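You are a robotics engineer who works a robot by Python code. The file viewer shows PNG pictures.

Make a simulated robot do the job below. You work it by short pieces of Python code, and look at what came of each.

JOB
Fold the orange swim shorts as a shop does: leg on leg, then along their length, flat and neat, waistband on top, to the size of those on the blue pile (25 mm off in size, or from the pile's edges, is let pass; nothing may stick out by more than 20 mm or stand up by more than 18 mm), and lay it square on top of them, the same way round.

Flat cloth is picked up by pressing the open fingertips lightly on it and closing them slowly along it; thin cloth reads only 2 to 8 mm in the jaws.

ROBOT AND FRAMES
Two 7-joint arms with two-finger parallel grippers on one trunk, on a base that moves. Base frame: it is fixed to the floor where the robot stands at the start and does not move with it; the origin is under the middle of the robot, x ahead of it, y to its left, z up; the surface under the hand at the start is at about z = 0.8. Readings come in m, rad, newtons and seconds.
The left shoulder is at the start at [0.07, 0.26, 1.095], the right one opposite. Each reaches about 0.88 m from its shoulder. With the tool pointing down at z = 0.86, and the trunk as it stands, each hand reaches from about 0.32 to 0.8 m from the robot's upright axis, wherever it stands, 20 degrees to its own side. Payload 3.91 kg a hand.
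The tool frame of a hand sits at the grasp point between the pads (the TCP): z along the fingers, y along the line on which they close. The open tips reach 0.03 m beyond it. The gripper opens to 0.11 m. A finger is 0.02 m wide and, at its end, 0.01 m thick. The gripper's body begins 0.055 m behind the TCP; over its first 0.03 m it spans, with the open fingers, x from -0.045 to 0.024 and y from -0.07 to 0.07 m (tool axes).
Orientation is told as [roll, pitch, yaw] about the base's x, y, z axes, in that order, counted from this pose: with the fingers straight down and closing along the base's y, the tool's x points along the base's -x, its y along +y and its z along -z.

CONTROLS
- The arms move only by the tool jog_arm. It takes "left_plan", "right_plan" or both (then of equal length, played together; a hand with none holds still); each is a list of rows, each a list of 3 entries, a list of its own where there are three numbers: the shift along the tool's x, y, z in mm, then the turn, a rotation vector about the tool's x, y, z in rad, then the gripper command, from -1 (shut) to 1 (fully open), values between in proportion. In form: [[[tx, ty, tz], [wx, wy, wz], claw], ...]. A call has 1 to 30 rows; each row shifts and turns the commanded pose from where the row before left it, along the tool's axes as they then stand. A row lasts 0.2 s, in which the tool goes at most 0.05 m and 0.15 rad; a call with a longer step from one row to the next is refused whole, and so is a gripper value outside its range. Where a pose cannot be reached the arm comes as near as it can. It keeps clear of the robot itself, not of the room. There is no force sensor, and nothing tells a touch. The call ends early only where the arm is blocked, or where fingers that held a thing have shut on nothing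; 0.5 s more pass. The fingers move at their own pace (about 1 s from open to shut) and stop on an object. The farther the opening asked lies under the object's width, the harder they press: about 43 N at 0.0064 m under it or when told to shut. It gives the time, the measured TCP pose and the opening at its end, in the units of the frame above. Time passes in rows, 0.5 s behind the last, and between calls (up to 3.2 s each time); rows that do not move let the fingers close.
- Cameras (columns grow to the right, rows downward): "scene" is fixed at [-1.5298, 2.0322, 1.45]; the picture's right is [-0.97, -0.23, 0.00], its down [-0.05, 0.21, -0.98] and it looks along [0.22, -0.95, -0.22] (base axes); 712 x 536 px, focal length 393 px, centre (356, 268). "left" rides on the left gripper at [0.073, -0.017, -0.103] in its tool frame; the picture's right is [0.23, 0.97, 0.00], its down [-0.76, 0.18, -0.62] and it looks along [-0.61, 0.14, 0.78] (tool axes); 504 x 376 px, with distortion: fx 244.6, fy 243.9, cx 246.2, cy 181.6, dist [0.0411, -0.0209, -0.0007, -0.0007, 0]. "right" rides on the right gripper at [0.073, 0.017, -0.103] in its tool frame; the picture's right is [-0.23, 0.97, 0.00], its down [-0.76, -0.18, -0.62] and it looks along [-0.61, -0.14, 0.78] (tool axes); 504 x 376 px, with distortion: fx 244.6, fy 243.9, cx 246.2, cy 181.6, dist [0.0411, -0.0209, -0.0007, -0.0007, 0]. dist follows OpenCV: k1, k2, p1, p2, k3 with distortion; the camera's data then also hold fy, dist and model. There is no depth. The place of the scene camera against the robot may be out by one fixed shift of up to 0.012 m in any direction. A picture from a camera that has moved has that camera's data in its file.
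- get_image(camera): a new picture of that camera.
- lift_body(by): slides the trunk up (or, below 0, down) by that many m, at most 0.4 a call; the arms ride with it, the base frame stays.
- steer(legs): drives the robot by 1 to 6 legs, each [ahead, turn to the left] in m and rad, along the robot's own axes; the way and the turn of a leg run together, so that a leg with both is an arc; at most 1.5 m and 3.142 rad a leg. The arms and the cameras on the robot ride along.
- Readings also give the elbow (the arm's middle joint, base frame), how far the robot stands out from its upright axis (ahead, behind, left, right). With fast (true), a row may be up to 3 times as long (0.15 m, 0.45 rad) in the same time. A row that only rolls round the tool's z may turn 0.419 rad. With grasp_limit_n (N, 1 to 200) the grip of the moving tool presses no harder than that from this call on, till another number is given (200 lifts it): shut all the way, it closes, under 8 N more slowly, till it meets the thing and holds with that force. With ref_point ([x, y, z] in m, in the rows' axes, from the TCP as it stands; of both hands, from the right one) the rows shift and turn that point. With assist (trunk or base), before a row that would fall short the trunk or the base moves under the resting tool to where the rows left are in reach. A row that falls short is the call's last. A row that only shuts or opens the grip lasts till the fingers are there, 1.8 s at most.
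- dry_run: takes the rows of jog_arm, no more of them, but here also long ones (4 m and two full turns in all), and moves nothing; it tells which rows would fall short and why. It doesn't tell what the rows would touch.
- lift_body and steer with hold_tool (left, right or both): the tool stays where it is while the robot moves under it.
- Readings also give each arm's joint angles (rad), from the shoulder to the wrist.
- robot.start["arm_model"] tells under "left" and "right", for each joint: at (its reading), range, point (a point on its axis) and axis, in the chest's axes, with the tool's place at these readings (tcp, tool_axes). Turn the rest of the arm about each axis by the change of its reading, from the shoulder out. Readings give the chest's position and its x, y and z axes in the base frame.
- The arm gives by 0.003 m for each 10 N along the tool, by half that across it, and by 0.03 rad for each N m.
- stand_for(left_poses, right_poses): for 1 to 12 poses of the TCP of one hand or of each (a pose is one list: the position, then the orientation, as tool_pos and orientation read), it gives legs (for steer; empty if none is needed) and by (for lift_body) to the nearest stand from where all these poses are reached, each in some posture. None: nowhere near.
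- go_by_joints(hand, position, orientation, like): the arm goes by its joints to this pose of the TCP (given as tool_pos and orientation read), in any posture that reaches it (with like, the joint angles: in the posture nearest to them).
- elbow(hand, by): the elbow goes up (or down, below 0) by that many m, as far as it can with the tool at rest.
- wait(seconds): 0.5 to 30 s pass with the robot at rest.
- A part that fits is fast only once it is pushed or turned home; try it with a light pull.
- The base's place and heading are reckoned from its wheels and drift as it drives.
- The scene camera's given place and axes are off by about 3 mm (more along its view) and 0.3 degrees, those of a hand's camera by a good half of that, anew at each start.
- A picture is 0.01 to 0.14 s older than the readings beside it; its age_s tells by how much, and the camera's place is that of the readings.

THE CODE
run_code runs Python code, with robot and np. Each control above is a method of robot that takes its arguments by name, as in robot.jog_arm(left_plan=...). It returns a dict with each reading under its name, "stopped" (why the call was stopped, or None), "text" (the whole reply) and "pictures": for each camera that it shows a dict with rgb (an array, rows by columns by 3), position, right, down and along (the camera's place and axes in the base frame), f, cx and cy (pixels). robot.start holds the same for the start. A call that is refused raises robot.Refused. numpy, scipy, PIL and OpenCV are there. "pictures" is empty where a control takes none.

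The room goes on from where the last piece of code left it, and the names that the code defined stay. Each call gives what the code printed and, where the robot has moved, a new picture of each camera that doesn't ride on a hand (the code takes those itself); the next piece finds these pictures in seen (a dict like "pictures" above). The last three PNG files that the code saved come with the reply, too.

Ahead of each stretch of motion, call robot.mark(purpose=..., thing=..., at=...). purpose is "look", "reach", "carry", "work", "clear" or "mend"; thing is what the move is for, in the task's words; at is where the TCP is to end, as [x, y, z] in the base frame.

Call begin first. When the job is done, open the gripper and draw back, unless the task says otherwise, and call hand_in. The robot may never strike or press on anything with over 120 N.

Request:
begin()

```text
The code runs in /workdir/runs/start0.
time_s: 0.0
left_tool_pos: [0.5508, 0.1652, 1.0787]
left_orientation: [0.002, 0.0, 0.005]
left_finger_gap: 0.1099
left_joint angles: [2.354, 0.222, -2.149, 1.485, -1.292, 0.785, 2.723]
left_elbow: [0.348, 0.318, 1.347]
right_tool_pos: [0.3592, -0.1445, 1.0441]
right_orientation: [0.002, -0.002, 0.0]
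right_finger_gap: 0.1099
right_joint angles: [2.283, 0.44, -1.606, 2.309, -1.299, 0.648, -2.761]
right_elbow: [0.34, -0.393, 1.326]
trunk travel left (down, up): [-0.605, 0.335]
robot x, y, heading: [-0.0018, -0.0007, 0.001]
stands out: [0.6, 0.28, 0.4, 0.46]
chest position: [0.0002, -0.0001, 1.0948]
chest axes: [[1.0, 0.0, -0.0002], [0.0, 1.0, 0.0], [0.0002, 0.0, 1.0]]
at 0 s; pictures: scene
```

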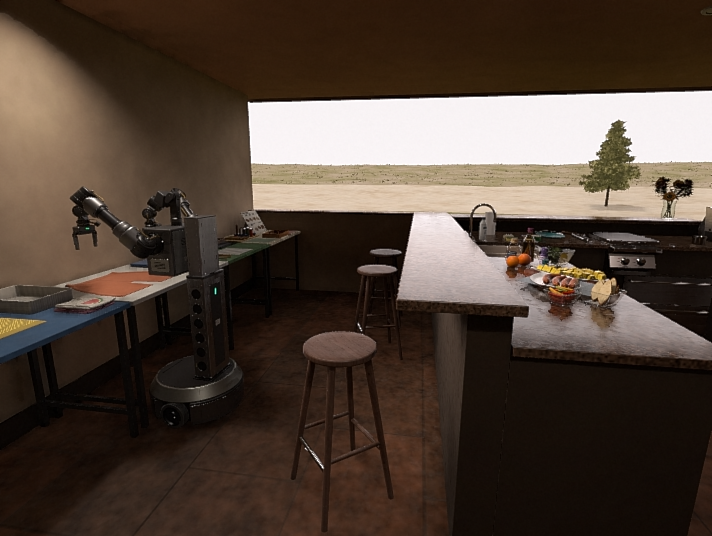

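```python
from PIL import Image
import json
def save(p,name,scale=1):
    im=Image.fromarray(p['rgb'])
    if scale!=1: im=im.resize((im.width*scale,im.height*scale),Image.LANCZOS)
    im.save(name)
print(robot.start.keys())
L0=robot.get_image(camera='left')['pictures']['left']
R0=robot.get_image(camera='right')['pictures']['right']
S0=robot.start['pictures']['scene']
for p in (L0,R0,S0): print({k:v for k,v in p.items() if k!='rgb'})
save(L0,'l.png',2);save(R0,'r.png',2)
Image.fromarray(S0['rgb'][170:350,0:310]).resize((1240,720),Image.LANCZOS).save('s.png')
print(robot.start['arm_model'])
```

```text
dict_keys(['stopped', 'text', 'time_s', 'left_tool_pos', 'left_orientation', 'left_finger_gap', 'left_joint angles', 'left_elbow', 'right_tool_pos', 'right_orientation', 'right_finger_gap', 'right_joint angles', 'right_elbow', 'trunk travel left (down, up)', 'robot x, y, heading', 'stands out', 'chest position', 'chest axes', 'pictures', 'arm_model'])
{'position': array([0.4781, 0.1475, 1.1814]), 'right': array([-0.2321,  0.9727,  0.0015]), 'down': array([0.7608, 0.1806, 0.6233]), 'along': array([ 0.606 ,  0.1458, -0.7819]), 'f': 244.6, 'cx': 246.2, 'cy': 181.6, 'fy': 243.9, 'dist': array([ 0.0411, -0.0209, -0.0007, -0.0007,  0.    ]), 'model': 'radial', 'age_s': 0.025}
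{'position': array([ 0.2872, -0.1278,  1.1473]), 'right': array([0.2276, 0.9738, 0.0022]), 'down': array([ 0.7608, -0.1792,  0.6238]), 'along': array([ 0.6078, -0.1403, -0.7816]), 'f': 244.6, 'cx': 246.2, 'cy': 181.6, 'fy': 243.9, 'dist': array([ 0.0411, -0.0209, -0.0007, -0.0007,  0.    ]), 'model': 'radial', 'age_s': 0.04}
{'position': array([-1.5298,  2.0322,  1.45  ]), 'right': array([-0.9734, -0.2292,  0.    ]), 'down': array([-0.0499,  0.2121, -0.976 ]), 'along': array([ 0.2237, -0.95  , -0.2179]), 'f': 393.2, 'cx': 356.0, 'cy': 268.0, 'age_s': 0.028}
{'left': {'at': [2.3541, 0.22148, -2.14798, 1.48528, -1.29067, 0.78453, 2.72341], 'range': [[-1.15192, 2.96706], [-0.40143, 2.56563], [-2.56563, 2.56563], [0.03491, 2.51327], [-1.46608, 1.46608], [-2.00713, 2.00713], [-3.00197, 3.00197]], 'point': [[0.0698, 0.1878, 0.0001], [0.0698, 0.2602, 0.0001], [0.1483, 0.2851, 0.0782], [0.3474, 0.318, 0.2526], [0.5002, 0.1422, 0.2289], [0.5503, 0.1649, 0.1741], [0.5503, 0.165, 0.1191]], 'axis': [[0.0, -1.0, 0.0], [-0.7057, 0.0, 0.7085], [-0.6912, -0.2197, -0.6885], [0.5065, 0.5323, -0.6783], [-0.6446, -0.2887, -0.7079], [-0.4103, 0.9119, 0.0017], [-0.0011, -0.0024, 1.0]], 'slides': [False, False, False, False, False, False, False], 'tcp': [0.5505, 0.1653, -0.0159], 'tool_axes': [[-1.0, -0.0047, -0.0011], [-0.0047, 1.0, 0.0023], [0.0011, 0.0024, -1.0]]}, 'right': {'at': [2.28289, 0.43982, -1.6064, 2.30959, -1.29835, 0.64822, -2.76076], 'range': [[-1.15192, 2.96706], [-0.40143, 2.56563], [-2.56563, 2.56563], [0.03491, 2.51327], [-1.46608, 1.46608], [-2.00713, 2.00713], [-3.00197, 3.00197]], 'point': [[0.0698, -0.1878, 0.0001], [0.0698, -0.2601, 0.0001], [0.1476, -0.3084, 0.0672], [0.3397, -0.3932, 0.2317], [0.3148, -0.1624, 0.2011], [0.3584, -0.1449, 0.1395], [0.3586, -0.1447, 0.0845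]], 'axis': [[0.0, -1.0, 0.0], [0.6535, 0.0, -0.7569], [0.6849, -0.4257, 0.5914], [-0.6417, 0.0322, 0.7663], [0.7388, 0.2942, 0.6063], [-0.371, 0.9286, 0.0014], [0.0024, 0.0025, -1.0]], 'slides': [False, False, False, False, False, False, False], 'tcp': [0.3589, -0.1444, -0.0505], 'tool_axes': [[-1.0, 0.0007, -0.0024], [0.0007, 1.0, 0.0025], [0.0024, 0.0025, -1.0]]}}
at 0 s; pictures: l.png, r.png, s.png
```

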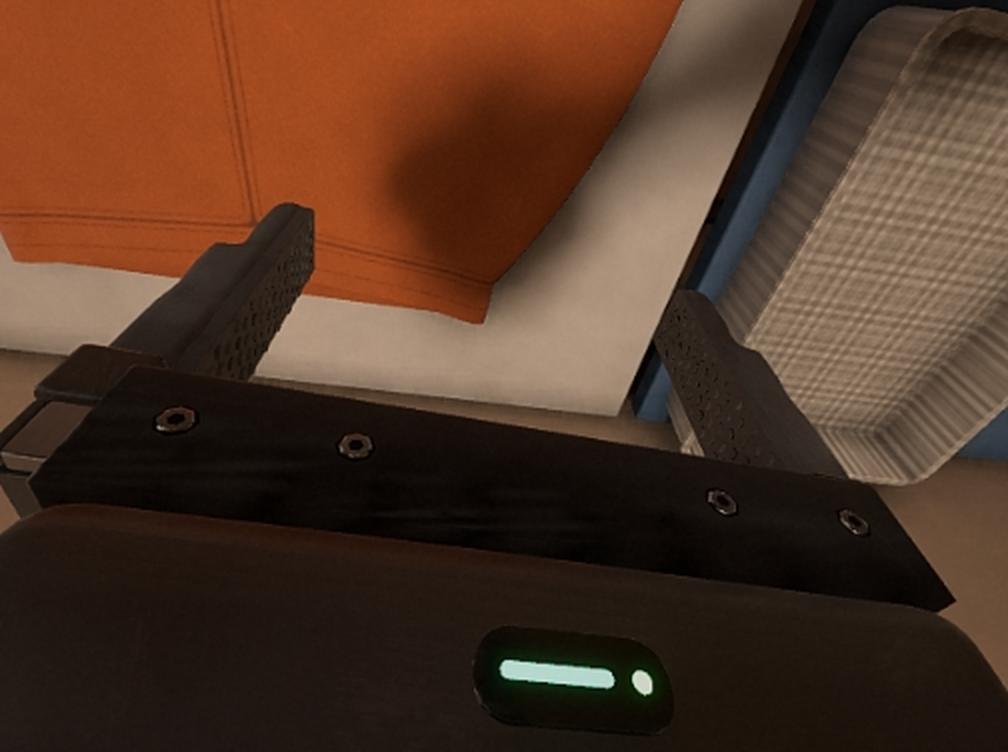

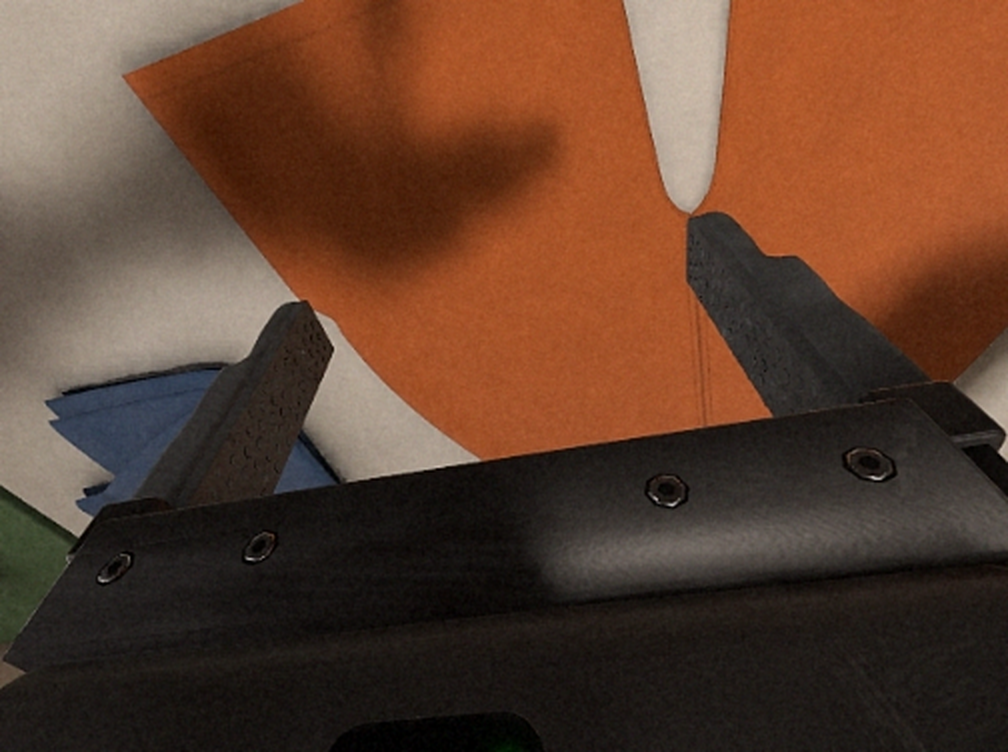

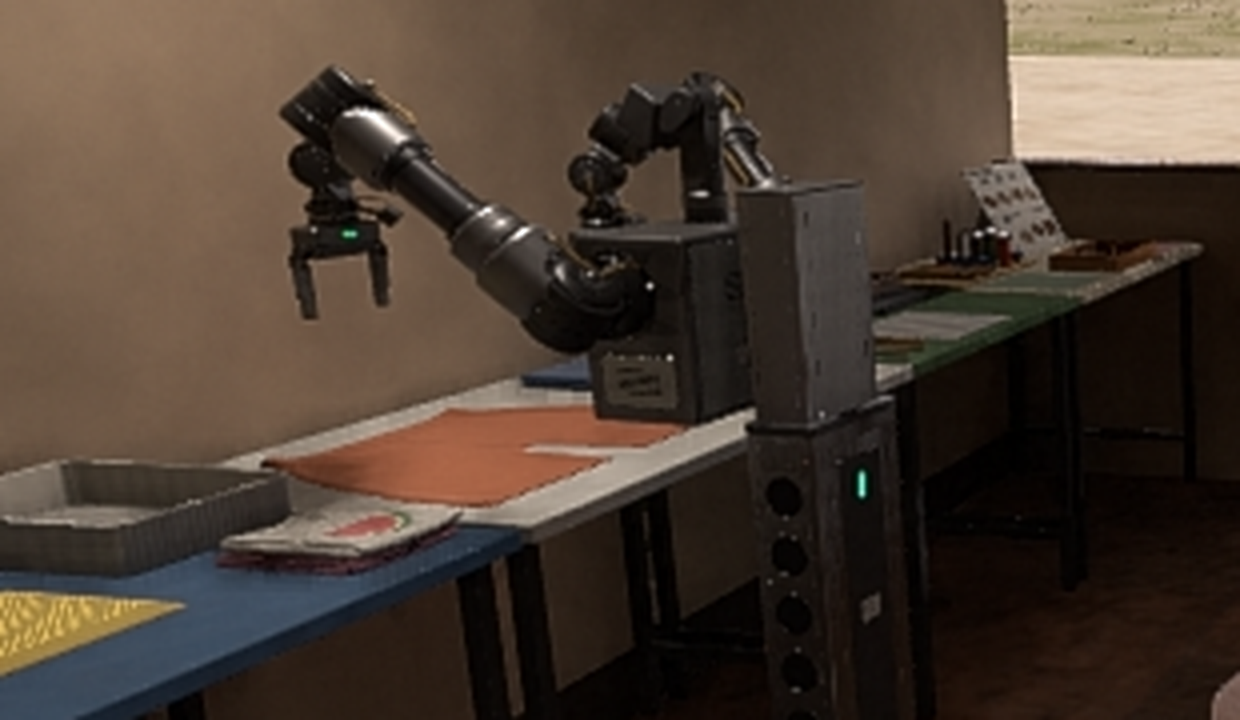

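```python
import cv2
from PIL import ImageDraw
def proj(p,P):
    P=np.asarray(P,float); d=P-p['position']
    z=d@p['along']; x=d@p['right']/z; y=d@p['down']/z
    if 'dist' in p:
        k1,k2,p1,p2,k3=p['dist']; r2=x*x+y*y
        rad=1+k1*r2+k2*r2**2+k3*r2**3
        xd=x*rad+2*p1*x*y+p2*(r2+2*x*x); yd=y*rad+p1*(r2+2*y*y)+2*p2*x*y
        bad=(z<=0.01)|(r2>2.2)
    else: xd,yd=x,y; bad=z<=0.01
    u=p['f']*xd+p['cx']; v=p.get('fy',p['f'])*yd+p['cy']
    return np.where(bad,-1000,u),np.where(bad,-1000,v)
def ray(p,u,v):
    if 'dist' in p:
        K=np.array([[p['f'],0,p['cx']],[0,p['fy'],p['cy']],[0,0,1]])
        x,y=cv2.undistortPoints(np.array([[[u,v]]],float),K,np.array(p['dist']))[0,0]
    else: x,y=(u-p['cx'])/p['f'],(v-p['cy'])/p['f']
    d=p['along']+x*p['right']+y*p['down']; return d/np.linalg.norm(d)
def hit(p,u,v,z):
    d=ray(p,u,v); return p['position']+d*(z-p['position'][2])/d[2]
def tri(obs):
    A=np.zeros((3,3));b=np.zeros(3)
    for p,u,v in obs:
        d=ray(p,u,v);M=np.eye(3)-np.outer(d,d);A+=M;b+=M@p['position']
    X=np.linalg.solve(A,b)
    return X,[np.linalg.norm(np.cross(X-p['position'],ray(p,u,v))) for p,u,v in obs]
def ortho(p,z=0.8,xr=(0.2,1.1),yr=(-0.8,0.6),res=0.001,grid=0.1,gain=1.0):
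    xs=np.arange(xr[1],xr[0],-res); ys=np.arange(yr[1],yr[0],-res)
    X,Y=np.meshgrid(xs,ys,indexing='ij')
    u,v=proj(p,np.stack([X,Y,np.full_like(X,z)],-1))
    im=cv2.remap(p['rgb'],u.astype(np.float32),v.astype(np.float32),cv2.INTER_CUBIC)
    if gain!=1: im=np.clip(255*(im/255.)**(1/gain),0,255).astype(np.uint8)
    im=Image.fromarray(im)
    if grid:
        d=ImageDraw.Draw(im,'RGBA')
        for x in np.arange(np.ceil(xr[0]/grid)*grid,xr[1]+1e-6,grid):
            r=(xr[1]-x)/res; d.line([(0,r),(im.width,r)],fill=(0,255,255,70)); d.text((2,r+1),'%.2f'%x,fill=(255,255,0,255))
        for y in np.arange(np.ceil(yr[0]/grid)*grid,yr[1]+1e-6,grid):
            c=(yr[1]-y)/res; d.line([(c,0),(c,im.height)],fill=(0,255,255,70)); d.text((c+2,2),'%.2f'%y,fill=(255,255,0,255))
    return im
ortho(L0).save('l.png');ortho(R0).save('r.png');ortho(S0).save('s.png')
```

```text
at 0 s; pictures: l.png, r.png, s.png
```

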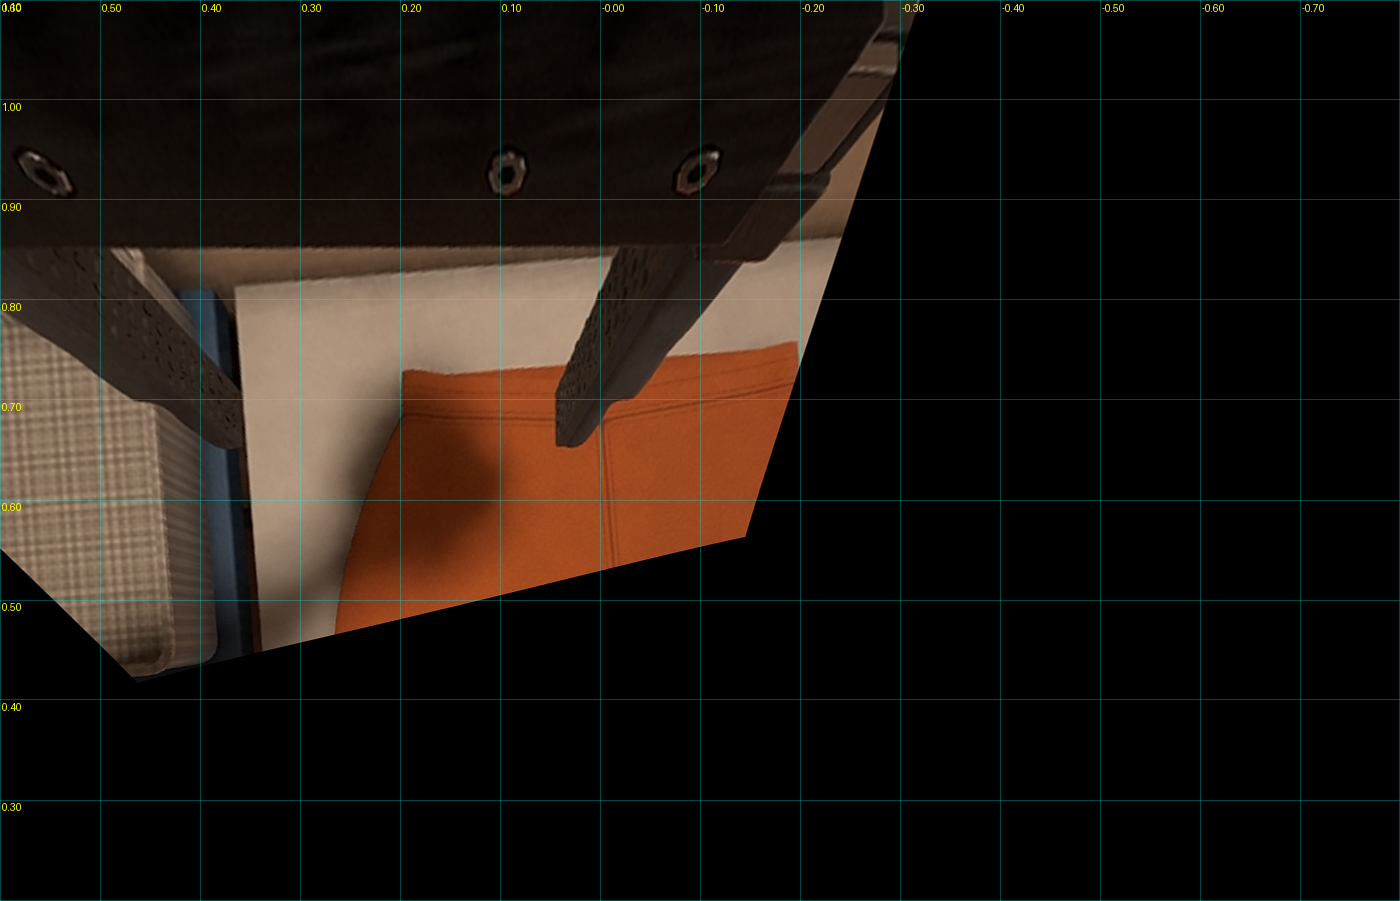

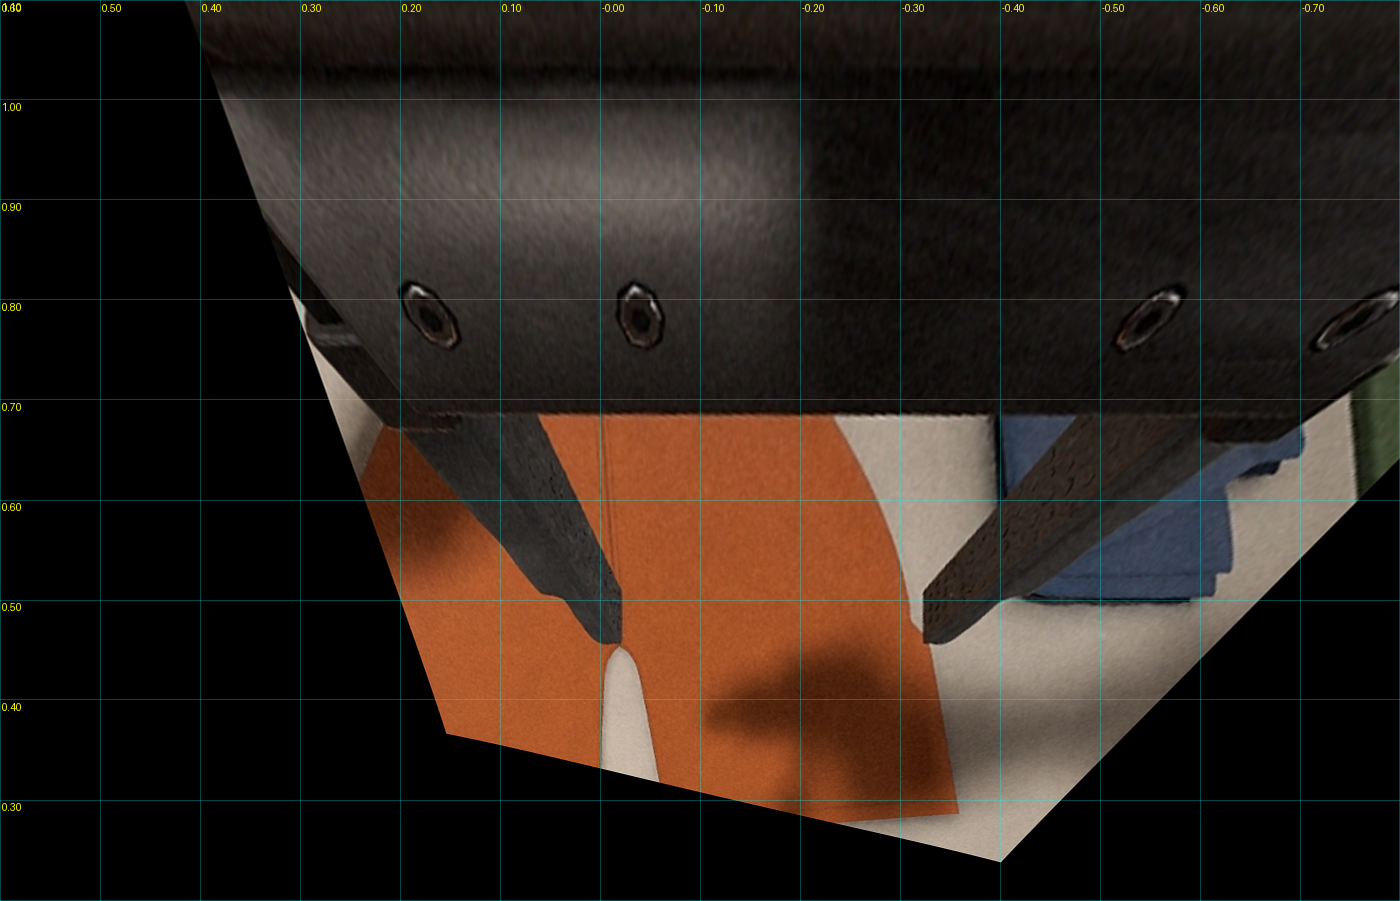

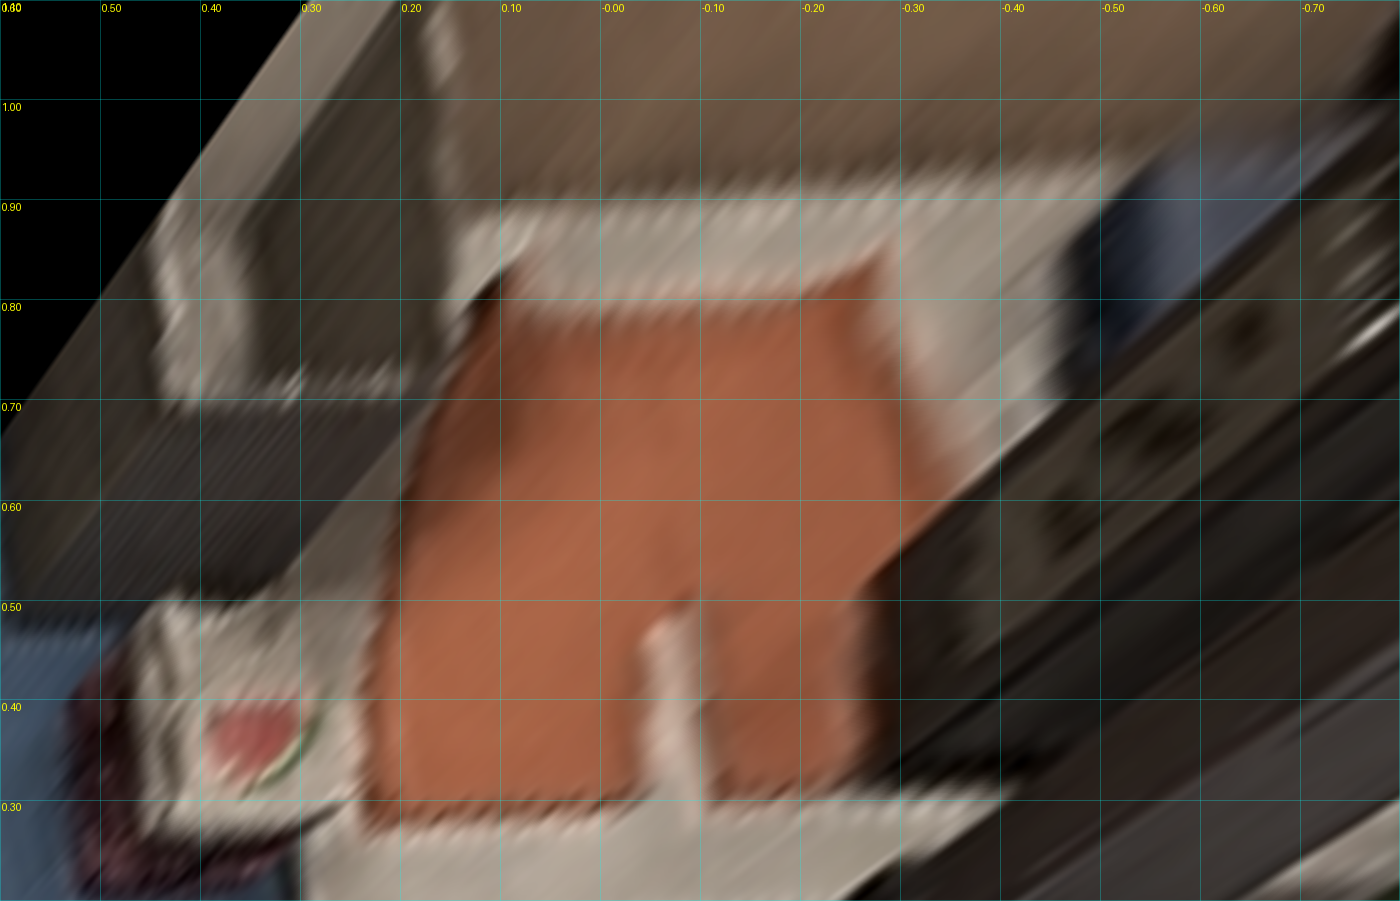

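```python
from scipy.spatial.transform import Rotation as Rot, Slerp
def crop(p,box,s=5,gain=1.0):
    a=p['rgb'][box[1]:box[3],box[0]:box[2]]
    a=np.clip(255*(a/255.)**(1/gain),0,255).astype(np.uint8)
    return Image.fromarray(a).resize(((box[2]-box[0])*s,(box[3]-box[1])*s),Image.BICUBIC)
crop(R0,(0,150,200,300),6,1.6).save('r.png')
crop(S0,(40,245,200,315),8,1.3).save('s.png')
RD=np.diag([-1.,1,-1])
def Rm(rpy): return Rot.from_euler('xyz',rpy).as_matrix()@RD
def rpy(R): return Rot.from_matrix(R@RD.T).as_euler('xyz')
AM=robot.start['arm_model']
def fk(hand,q,full=False):
    m=AM[hand]; R=np.eye(3); t=np.zeros(3); pts=[];axs=[]
    for i in range(7):
        a=np.array(m['axis'][i]);a=a/np.linalg.norm(a);p=np.array(m['point'][i])
        pts.append(R@p+t);axs.append(R@a)
        Ri=Rot.from_rotvec(a*(q[i]-m['at'][i])).as_matrix()
        t=R@(p-Ri@p)+t; R=R@Ri
    P=R@np.array(m['tcp'])+t; Rt=R@np.array(m['tool_axes']).T
    return (P,Rt,np.array(pts),np.array(axs)) if full else (P,Rt)
for h in('left','right'):
    P,Rt,pts,axs=fk(h,AM[h]['at'],True)
    print(h,np.linalg.norm(np.diff(np.vstack([pts,P]),axis=0),axis=1).round(3))
    P,Rt,pts,axs=fk(h,np.zeros(7),True); print(pts.round(3),axs.round(2),P.round(3))
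print(robot.start['text'])
r=robot.dry_run(right_plan=[[[-120,-370,-130],[0,0,0],1]]);print(r)
```

```text
left [0.072 0.113 0.267 0.234 0.078 0.055 0.135]
[[ 0.07   0.188  0.   ]
 [ 0.07   0.26   0.   ]
 [ 0.07   0.26  -0.113]
 [ 0.101  0.26  -0.378]
 [ 0.07   0.26  -0.61 ]
 [ 0.07   0.26  -0.688]
 [ 0.07   0.26  -0.743]] [[ 0. -1.  0.]
 [ 1.  0.  0.]
 [-0. -0.  1.]
 [ 0. -1. -0.]
 [ 1.  0.  0.]
 [ 0. -1. -0.]
 [-0.  0.  1.]] [ 0.07   0.26  -0.878]
right [0.072 0.114 0.267 0.234 0.077 0.055 0.135]
[[ 0.07  -0.188  0.   ]
 [ 0.07  -0.26   0.   ]
 [ 0.07  -0.26  -0.113]
 [ 0.101 -0.26  -0.378]
 [ 0.07  -0.26  -0.61 ]
 [ 0.07  -0.26  -0.688]
 [ 0.07  -0.26  -0.743]] [[ 0. -1.  0.]
 [-1.  0. -0.]
 [ 0.  0. -1.]
 [-0. -1. -0.]
 [-1.  0. -0.]
 [ 0. -1. -0.]
 [ 0.  0. -1.]] [ 0.07  -0.26  -0.878]
time_s: 0.0
left_tool_pos: [0.5508, 0.1652, 1.0787]
left_orientation: [0.002, 0.0, 0.005]
left_finger_gap: 0.1099
left_joint angles: [2.354, 0.222, -2.149, 1.485, -1.292, 0.785, 2.723]
left_elbow: [0.348, 0.318, 1.347]
right_tool_pos: [0.3592, -0.1445, 1.0441]
right_orientation: [0.002, -0.002, 0.0]
right_finger_gap: 0.1099
right_joint angles: [2.283, 0.44, -1.606, 2.309, -1.299, 0.648, -2.761]
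right_elbow: [0.34, -0.393, 1.326]
trunk travel left (down, up): [-0.605, 0.335]
robot x, y, heading: [-0.0018, -0.0007, 0.001]
stands out: [0.6, 0.28, 0.4, 0.46]
chest position: [0.0002, -0.0001, 1.0948]
chest axes: [[1.0, 0.0, -0.0002], [0.0, 1.0, 0.0], [0.0002, 0.0, 1.0]]
{'stopped': None, 'text': 'right hand would fall short: row 1 (row 1: joint 7 at its end (1 is at the shoulder); short by 0.34 m and 0.0 rad; another posture of the arm reaches the last pose; with assist the robot looks for a place from which the rows are in reach)', 'right hand would fall short': 'row 1 (row 1: joint 7 at its end (1 is at the shoulder); short by 0.34 m and 0.0 rad; another posture of the arm reaches the last pose; with assist the robot looks for a place from which the rows are in reach)', 'pictures': {}}
at 0 s; pictures: scene, r.png, s.png
```

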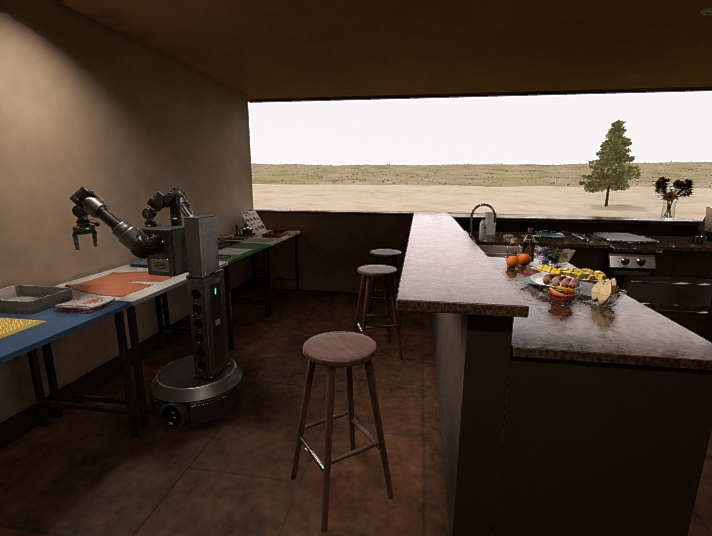

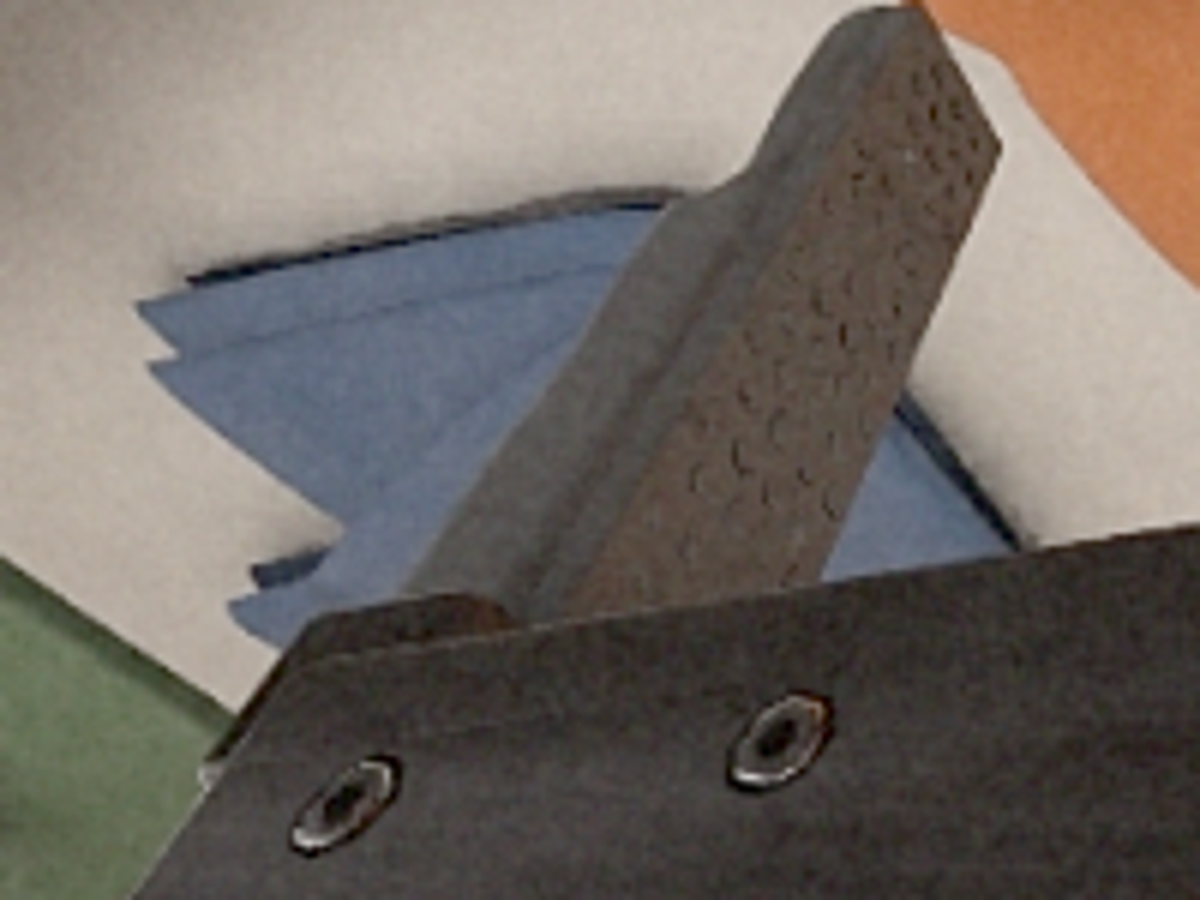

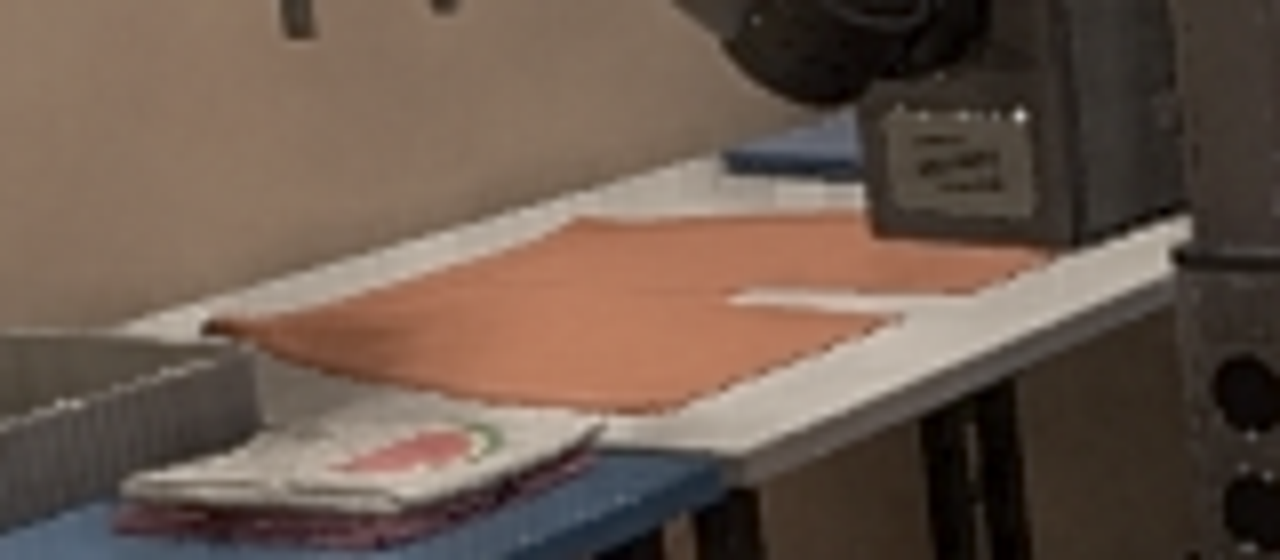

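```python
ST=dict(robot.start)
def upd(r):
    for k,v in r.items():
        if k not in('pictures','text'): ST[k]=v
    return r
def pose(h): return np.array(ST[h+'_tool_pos']),Rm(ST[h+'_orientation'])
def show():
    for h in('left','right'): print(h,ST[h+'_tool_pos'],ST[h+'_orientation'],'gap',ST[h+'_finger_gap'],'q',ST[h+'_joint angles'],'el',ST[h+'_elbow'])
    print('base',ST['robot x, y, heading'],'chest',ST['chest position'],'t',ST['time_s'],'stopped',ST.get('stopped'))
def G(gap): return float(np.clip(gap/0.055-1,-1,1))
def rows(start,seq):
    P,R=start;out=[]
    for P2,R2,g in seq:
        out.append([(R.T@(P2-P)*1000).round(3).tolist(),Rot.from_matrix(R.T@R2).as_rotvec().round(5).tolist(),float(g)])
        P,R=P2,R2
    return out
def ease(n,k=0.25):
    t=(np.arange(n)+0.5)/n; v=np.minimum(1,np.minimum(t,1-t)/k+0.15); s=np.cumsum(v); return s/s[-1]
def seg(a,b,n,g,via=None,g0=None):
    (P0,R0_),(P1,R1)=a,b; rv=Rot.from_matrix(R1@R0_.T).as_rotvec(); out=[]
    for s in ease(n):
        P=P0+(P1-P0)*s if via is None else (1-s)**2*P0+2*s*(1-s)*np.array(via)+s*s*P1
        out.append((P,Rot.from_rotvec(rv*s).as_matrix()@R0_,g if g0 is None else g0+(g-g0)*s))
    return out
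def mx(rw): return max(np.linalg.norm(r[0]) for r in rw),max(np.linalg.norm(r[1]) for r in rw)
def snap(h): return robot.get_image(camera=h)['pictures'][h]
tg=(np.array([0.53,-0.42,1.17]),Rm([0,0,-0.6]))
rw=rows(pose('right'),seg(pose('right'),tg,10,1));print(mx(rw))
print(robot.dry_run(right_plan=rw)['text'])
```

```text
(np.float64(42.40790181086539), np.float64(0.07317083162025699))
right hand would fall short: row 5, 6, 7, 8, 9, 10 (row 5: joint 3, 7 at its end (1 is at the shoulder); short by 0.044 m and 0.07 rad; another posture of the arm reaches the last pose; with assist the robot looks for a place from which the rows are in reach)
at 0 s; pictures: scene
```

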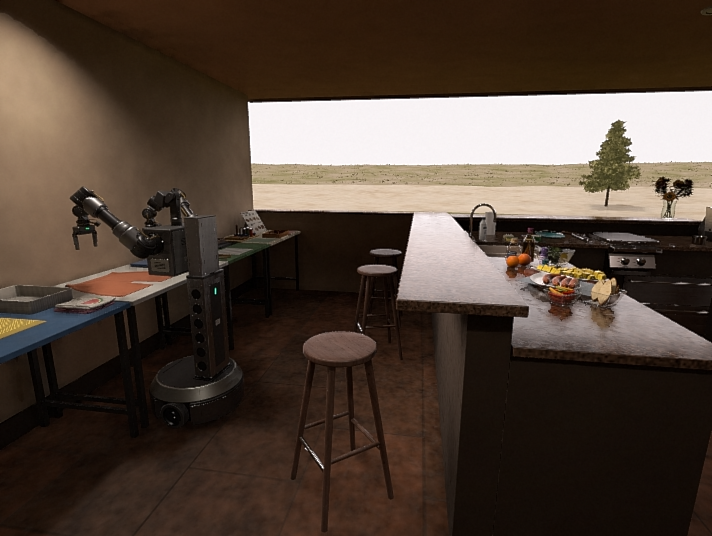

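```python
from scipy.optimize import least_squares
LIM={h:np.array(AM[h]['range']) for h in('left','right')}
_A={h:(np.array([np.array(a)/np.linalg.norm(a) for a in AM[h]['axis']]),np.array(AM[h]['point']),np.array(AM[h]['at']),np.array(AM[h]['tcp']),np.array(AM[h]['tool_axes']).T) for h in AM}
def rod(a,t):
    K=np.array([[0,-a[2],a[1]],[a[2],0,-a[0]],[-a[1],a[0],0]]);return np.eye(3)+np.sin(t)*K+(1-np.cos(t))*K@K
def fk2(h,q):
    A,Pn,at,tcp,Ta=_A[h];R=np.eye(3);t=np.zeros(3);pts=np.zeros((7,3));axs=np.zeros((7,3))
    for i in range(7):
        pts[i]=R@Pn[i]+t;axs[i]=R@A[i];Ri=rod(A[i],q[i]-at[i]);t=R@(Pn[i]-Ri@Pn[i])+t;R=R@Ri
    return R@tcp+t,R@Ta,pts,axs
def logR(R):
    return cv2.Rodrigues(R)[0].ravel()
def ik(h,P,R,q0,it=60,center=0.05):
    q=np.array(q0,float);lo,hi=LIM[h].T;mid=(lo+hi)/2;half=(hi-lo)/2
    for k in range(it):
        p,r,pts,axs=fk2(h,q);e=np.r_[P-p,0.3*logR(R@r.T)]
        J=np.vstack([np.cross(axs,p-pts).T,0.3*axs.T])
        z=(q-mid)/half; g=-np.sign(z)*np.abs(z)**5*center*(k<it-15)
        w=np.ones(7)
        for _ in range(3):
            Jw=J*w;Ji=Jw.T@np.linalg.inv(Jw@Jw.T+1e-4*np.eye(6))
            dq=Ji@e+(np.eye(7)-Ji@Jw)@(g*w)*3
            blk=((q>=hi-0.021)&(dq>0))|((q<=lo+0.021)&(dq<0))
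            if not (blk&(w>0)).any():break
            w[blk]=0
        dq*=min(1,0.3/max(1e-9,np.abs(dq).max()));q=np.clip(q+dq,lo+0.02,hi-0.02)
    p,r,pts,axs=fk2(h,q)
    return q,np.linalg.norm(P-p),np.linalg.norm(logR(R@r.T)),pts
def tochest(P,R,base,cz):
    Rz=Rot.from_euler('z',base[2]).as_matrix()
    return Rz.T@(np.array(P)-np.array([base[0],base[1],cz])),Rz.T@R
def allik(h,P,R,base=(0,0,0),cz=1.095,n=20,seed=0):
    rng=np.random.default_rng(seed);lo,hi=LIM[h].T;out=[]
    Pc,Rc=tochest(P,R,base,cz)
    for i in range(n):
        q,ep,er,pts=ik(h,Pc,Rc,rng.uniform(lo,hi),80)
        if ep<0.002 and er<0.01 and not any(np.abs(q-o[0]).max()<0.3 for o in out): out.append((q,pts))
    return out
np.set_printoptions(precision=3,suppress=True,linewidth=160)
for P,y,cz in [([0.53,-0.42,1.17],-0.6,1.095),([0.53,-0.42,1.17],-0.6,1.3),([0.5,-0.3,0.83],-1.57,1.3),([0.5,-0.3,0.83],-1.57,1.095)]:
    print(P,y,cz)
    for q,pts in allik('right',P,Rm([0,0,y]),cz=cz): print('  ',q,'elbow',pts[3]+[0,0,cz])
```

```text
[0.53, -0.42, 1.17] -0.6 1.095
   [ 2.545  0.016  2.29   1.285  1.263  1.121 -2.071] elbow [ 0.299 -0.289  1.396]
[0.53, -0.42, 1.17] -0.6 1.3
   [ 2.131 -0.18   2.026  1.659  1.179  0.518 -2.426] elbow [ 0.397 -0.22   1.489]
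   [-0.808  2.422  0.671  1.658 -1.185  0.515  2.955] elbow [ 0.301 -0.495  1.488]
   [ 2.189  0.805 -2.168  1.613 -1.429  0.408  2.881] elbow [ 0.309 -0.515  1.449]
[0.5, -0.3, 0.83] -1.57 1.3
   [ 1.493 -0.381  2.264  1.593  0.85  -0.086 -1.205] elbow [ 0.427 -0.141  1.252]
   [ 1.296  0.649 -1.866  1.552 -1.103 -0.21  -2.257] elbow [ 0.375 -0.465  1.205]
   [ 0.268  0.034  0.07   1.649  0.04  -1.919  1.456] elbow [ 0.2   -0.275  0.944]
[0.5, -0.3, 0.83] -1.57 1.095
   [ 2.049 -0.381  2.395  1.931  0.842  0.213 -1.442] elbow [ 0.399 -0.139  1.24 ]
   [-1.103  2.546  0.766  1.923 -0.954  0.19  -1.913] elbow [ 0.37  -0.455  1.222]
   [ 1.863  0.697 -2.049  1.898 -1.229  0.121 -1.974] elbow [ 0.369 -0.482  1.17 ]
at 0 s; pictures: none, as the robot has not moved
```

```python
def overlay(p,box,s,polys,gain=1.5):
    im=crop(p,box,s,gain);d=ImageDraw.Draw(im)
    for pts,col in polys:
        u,v=proj(p,np.array(pts));xy=[((a+0.5-box[0])*s,(b+0.5-box[1])*s) for a,b in zip(u,v)]
        d.line(xy,fill=col,width=1)
        for a,b in xy:d.ellipse([a-2,b-2,a+2,b+2],outline=col)
    return im
polys=[]
for h in('left','right'):
    P,R,pts,_=fk2(h,ST[h+'_joint angles']);polys.append((np.vstack([pts,P])+[0,0,1.095],'cyan'))
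x0,x1,y1,z0,z1=0.0,0.14,0.11,0.87,1.15
polys.append(([[x0,y1,z0],[x1,y1,z0],[x1,y1,z1],[x0,y1,z1],[x0,y1,z0],[x0,-y1,z0],[x0,-y1,z1],[x0,y1,z1]],'yellow'))
polys.append(([[0.28*np.cos(a),0.28*np.sin(a),0.2] for a in np.linspace(0,6.283,30)],'red'))
overlay(S0,(50,170,270,440),5,polys).save('s.png')
```

```text
at 0 s; pictures: s.png
```

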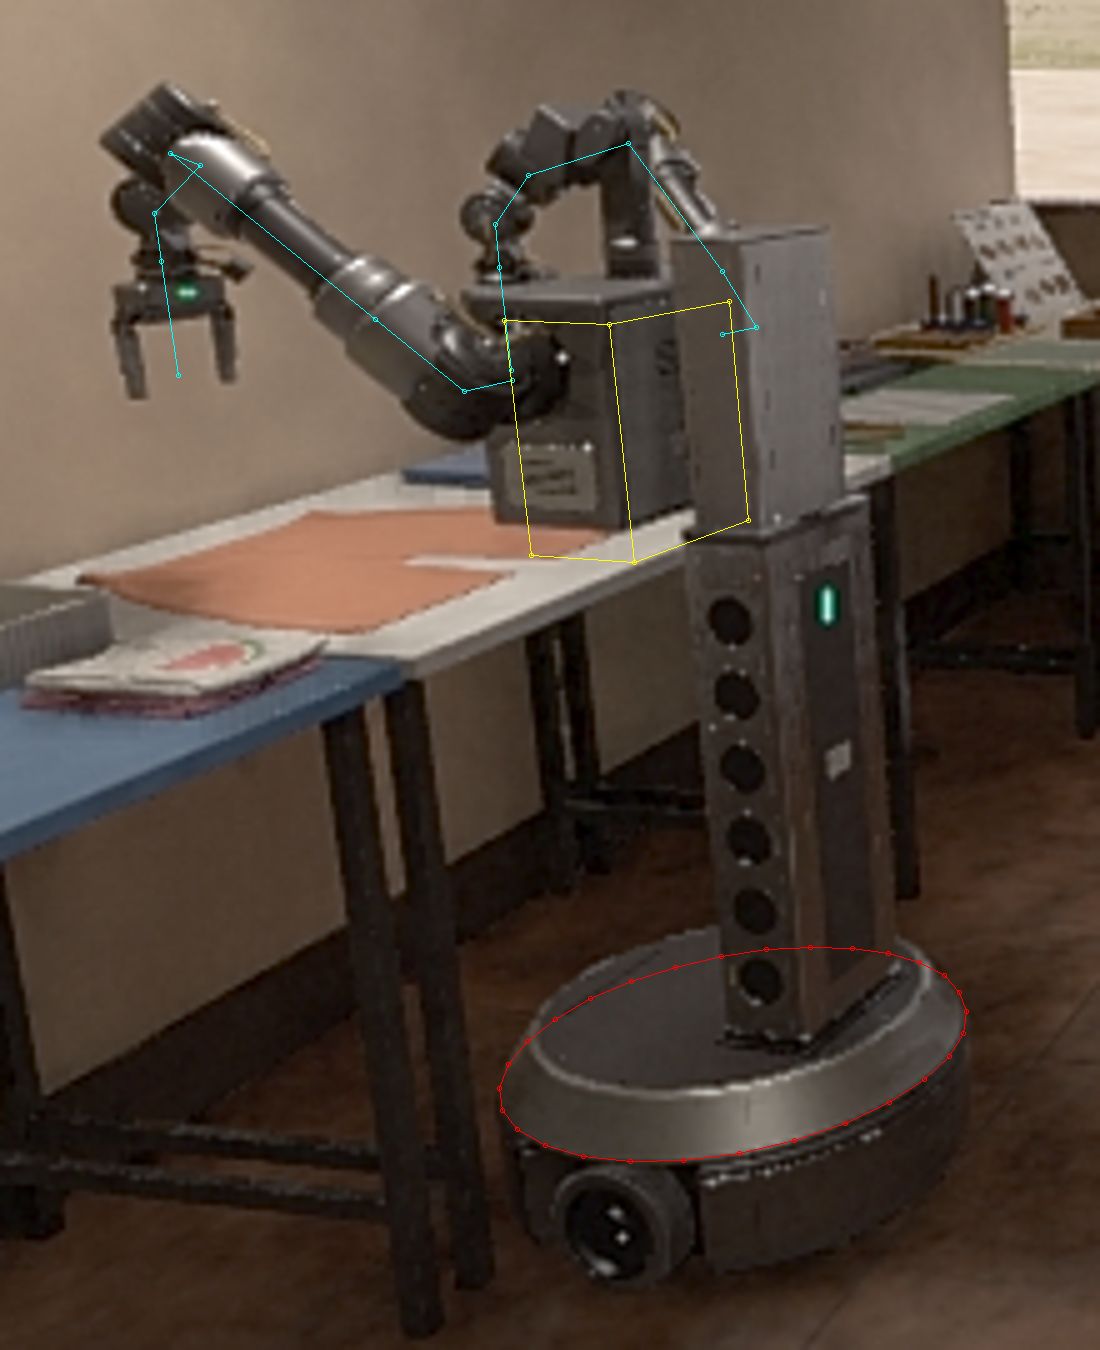

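```python
def camrel(h,p,P,R): return dict(pos=R.T@(p['position']-P),right=R.T@p['right'],down=R.T@p['down'],along=R.T@p['along'])
CR={'left':camrel('left',L0,*pose('left')),'right':camrel('right',R0,*pose('right'))}
def vcam(h,P,R):
    p=dict(R0 if h=='right' else L0);c=CR[h];p['position']=P+R@c['pos']
    for k in('right','down','along'):p[k]=R@c[k]
    return p
pile=[[0.53,-0.38,0.83],[0.53,-0.62,0.83],[0.65,-0.68,0.83],[0.84,-0.66,0.83],[0.82,-0.37,0.83],[0.53,-0.38,0.83]]
ims=[]
for P,o in [([0.58,-0.42,1.10],[0,0,-1.0]),([0.62,-0.45,1.10],[0,0,-1.2]),([0.6,-0.43,1.15],[0,-0.15,-1.2]),([0.55,-0.40,1.15],[0,-0.25,-1.0])]:
    tg=(np.array(P),Rm(o));rw=rows(pose('right'),seg(pose('right'),tg,12,1))
    print(P,o,robot.dry_run(right_plan=rw)['text'][:200])
    ims.append(overlay(vcam('right',*tg),(0,0,504,376),1,[(pile,'cyan')]))
W=Image.new('RGB',(1008,752))
for i,im in enumerate(ims):W.paste(im,(504*(i%2),376*(i//2)))
W.save('r.png')
```

```text
[0.58, -0.42, 1.1] [0, 0, -1.0] right hand would fall short: row 8, 9, 10, 11 (row 8: joint 3, 7 at its end (1 is at the shoulder); short by 0.014 m and 0.035 rad; another posture of the arm reaches the last pose; with assist the ro
[0.62, -0.45, 1.1] [0, 0, -1.2] right hand would fall short: row 8, 9, 10, 11 (row 8: joint 3, 7 at its end (1 is at the shoulder); short by 0.02 m and 0.052 rad; another posture of the arm reaches the last pose; with assist the rob
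[0.6, -0.43, 1.15] [0, -0.15, -1.2] right hand would fall short: row 9, 10, 11 (row 9: joint 3, 7 at its end (1 is at the shoulder); short by 0.027 m and 0.07 rad; another posture of the arm reaches the last pose; with assist the robot 
[0.55, -0.4, 1.15] [0, -0.25, -1.0] right hand would fall short: row 11 (row 11: joint 3, 7 at its end (1 is at the shoulder); short by 0.021 m and 0.052 rad; another posture of the arm reaches the last pose; with assist the robot looks
at 0 s; pictures: scene, r.png
```

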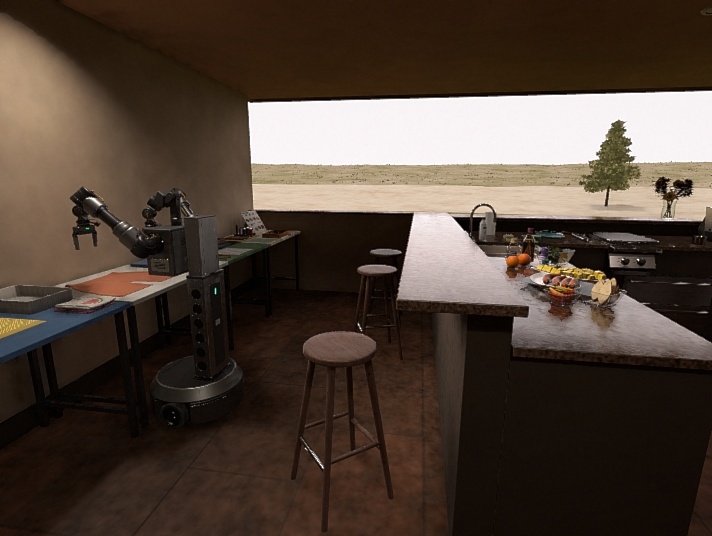

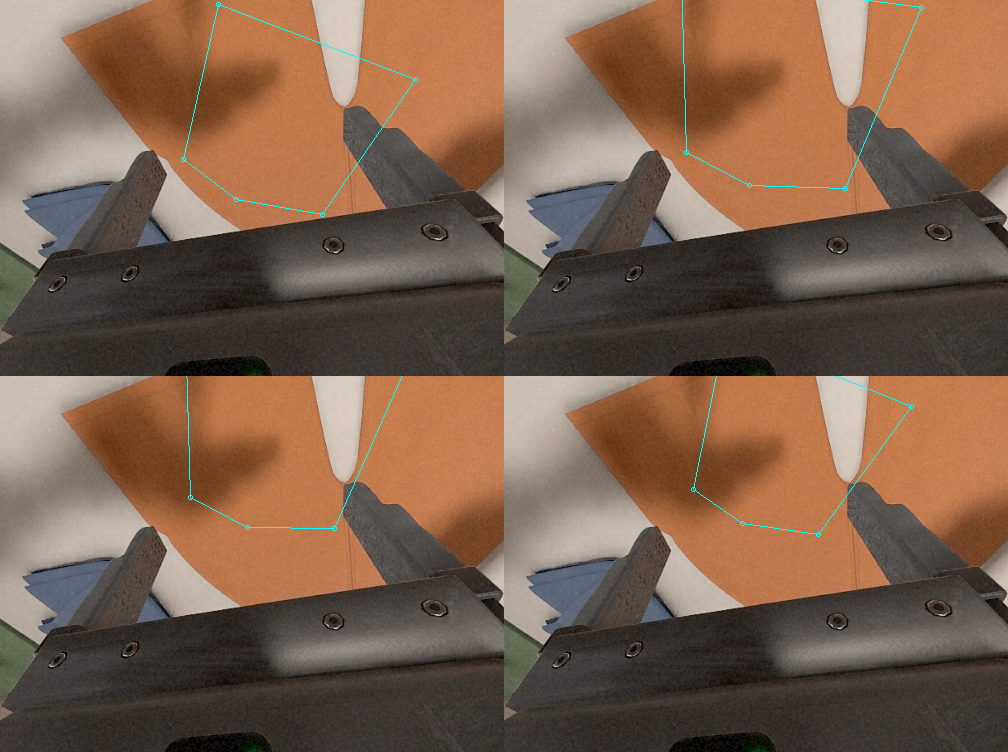

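```python
tg=(np.array([0.52,-0.37,1.12]),Rm([0,-0.27,-1.0]));rw=rows(pose('right'),seg(pose('right'),tg,10,1))
t=robot.dry_run(right_plan=rw)['text'];print(t,mx(rw))
if 'short' not in t or 'no row' in t:
    robot.mark(purpose='look',thing='blue pile',at=tg[0].tolist())
    upd(robot.jog_arm(right_plan=rw));show()
    R1=snap('right');save(R1,'r.png',2)
    ortho(R1,0.83,(0.4,1.0),(-0.85,-0.15),0.0006,0.05,1.4).save('o.png')
```

```text
every row is in reach (np.float64(35.021176308056816), np.float64(0.12593228537591145))
left [0.5509, 0.1654, 1.0785] [0.002, 0.0, 0.005] gap 0.1099 q [2.353, 0.222, -2.147, 1.487, -1.29, 0.782, 2.724] el [0.348, 0.318, 1.348]
right [0.52, -0.3702, 1.1206] [-0.002, -0.265, -1.004] gap 0.1099 q [2.618, 0.49, -2.435, 1.696, -1.367, 0.588, -2.847] el [0.262, -0.421, 1.381]
base [-0.0018, -0.0007, 0.001] chest [-0.0, 0.0, 1.0955] t 2.5 stopped None
at 2 s; pictures: scene, r.png, o.png
```

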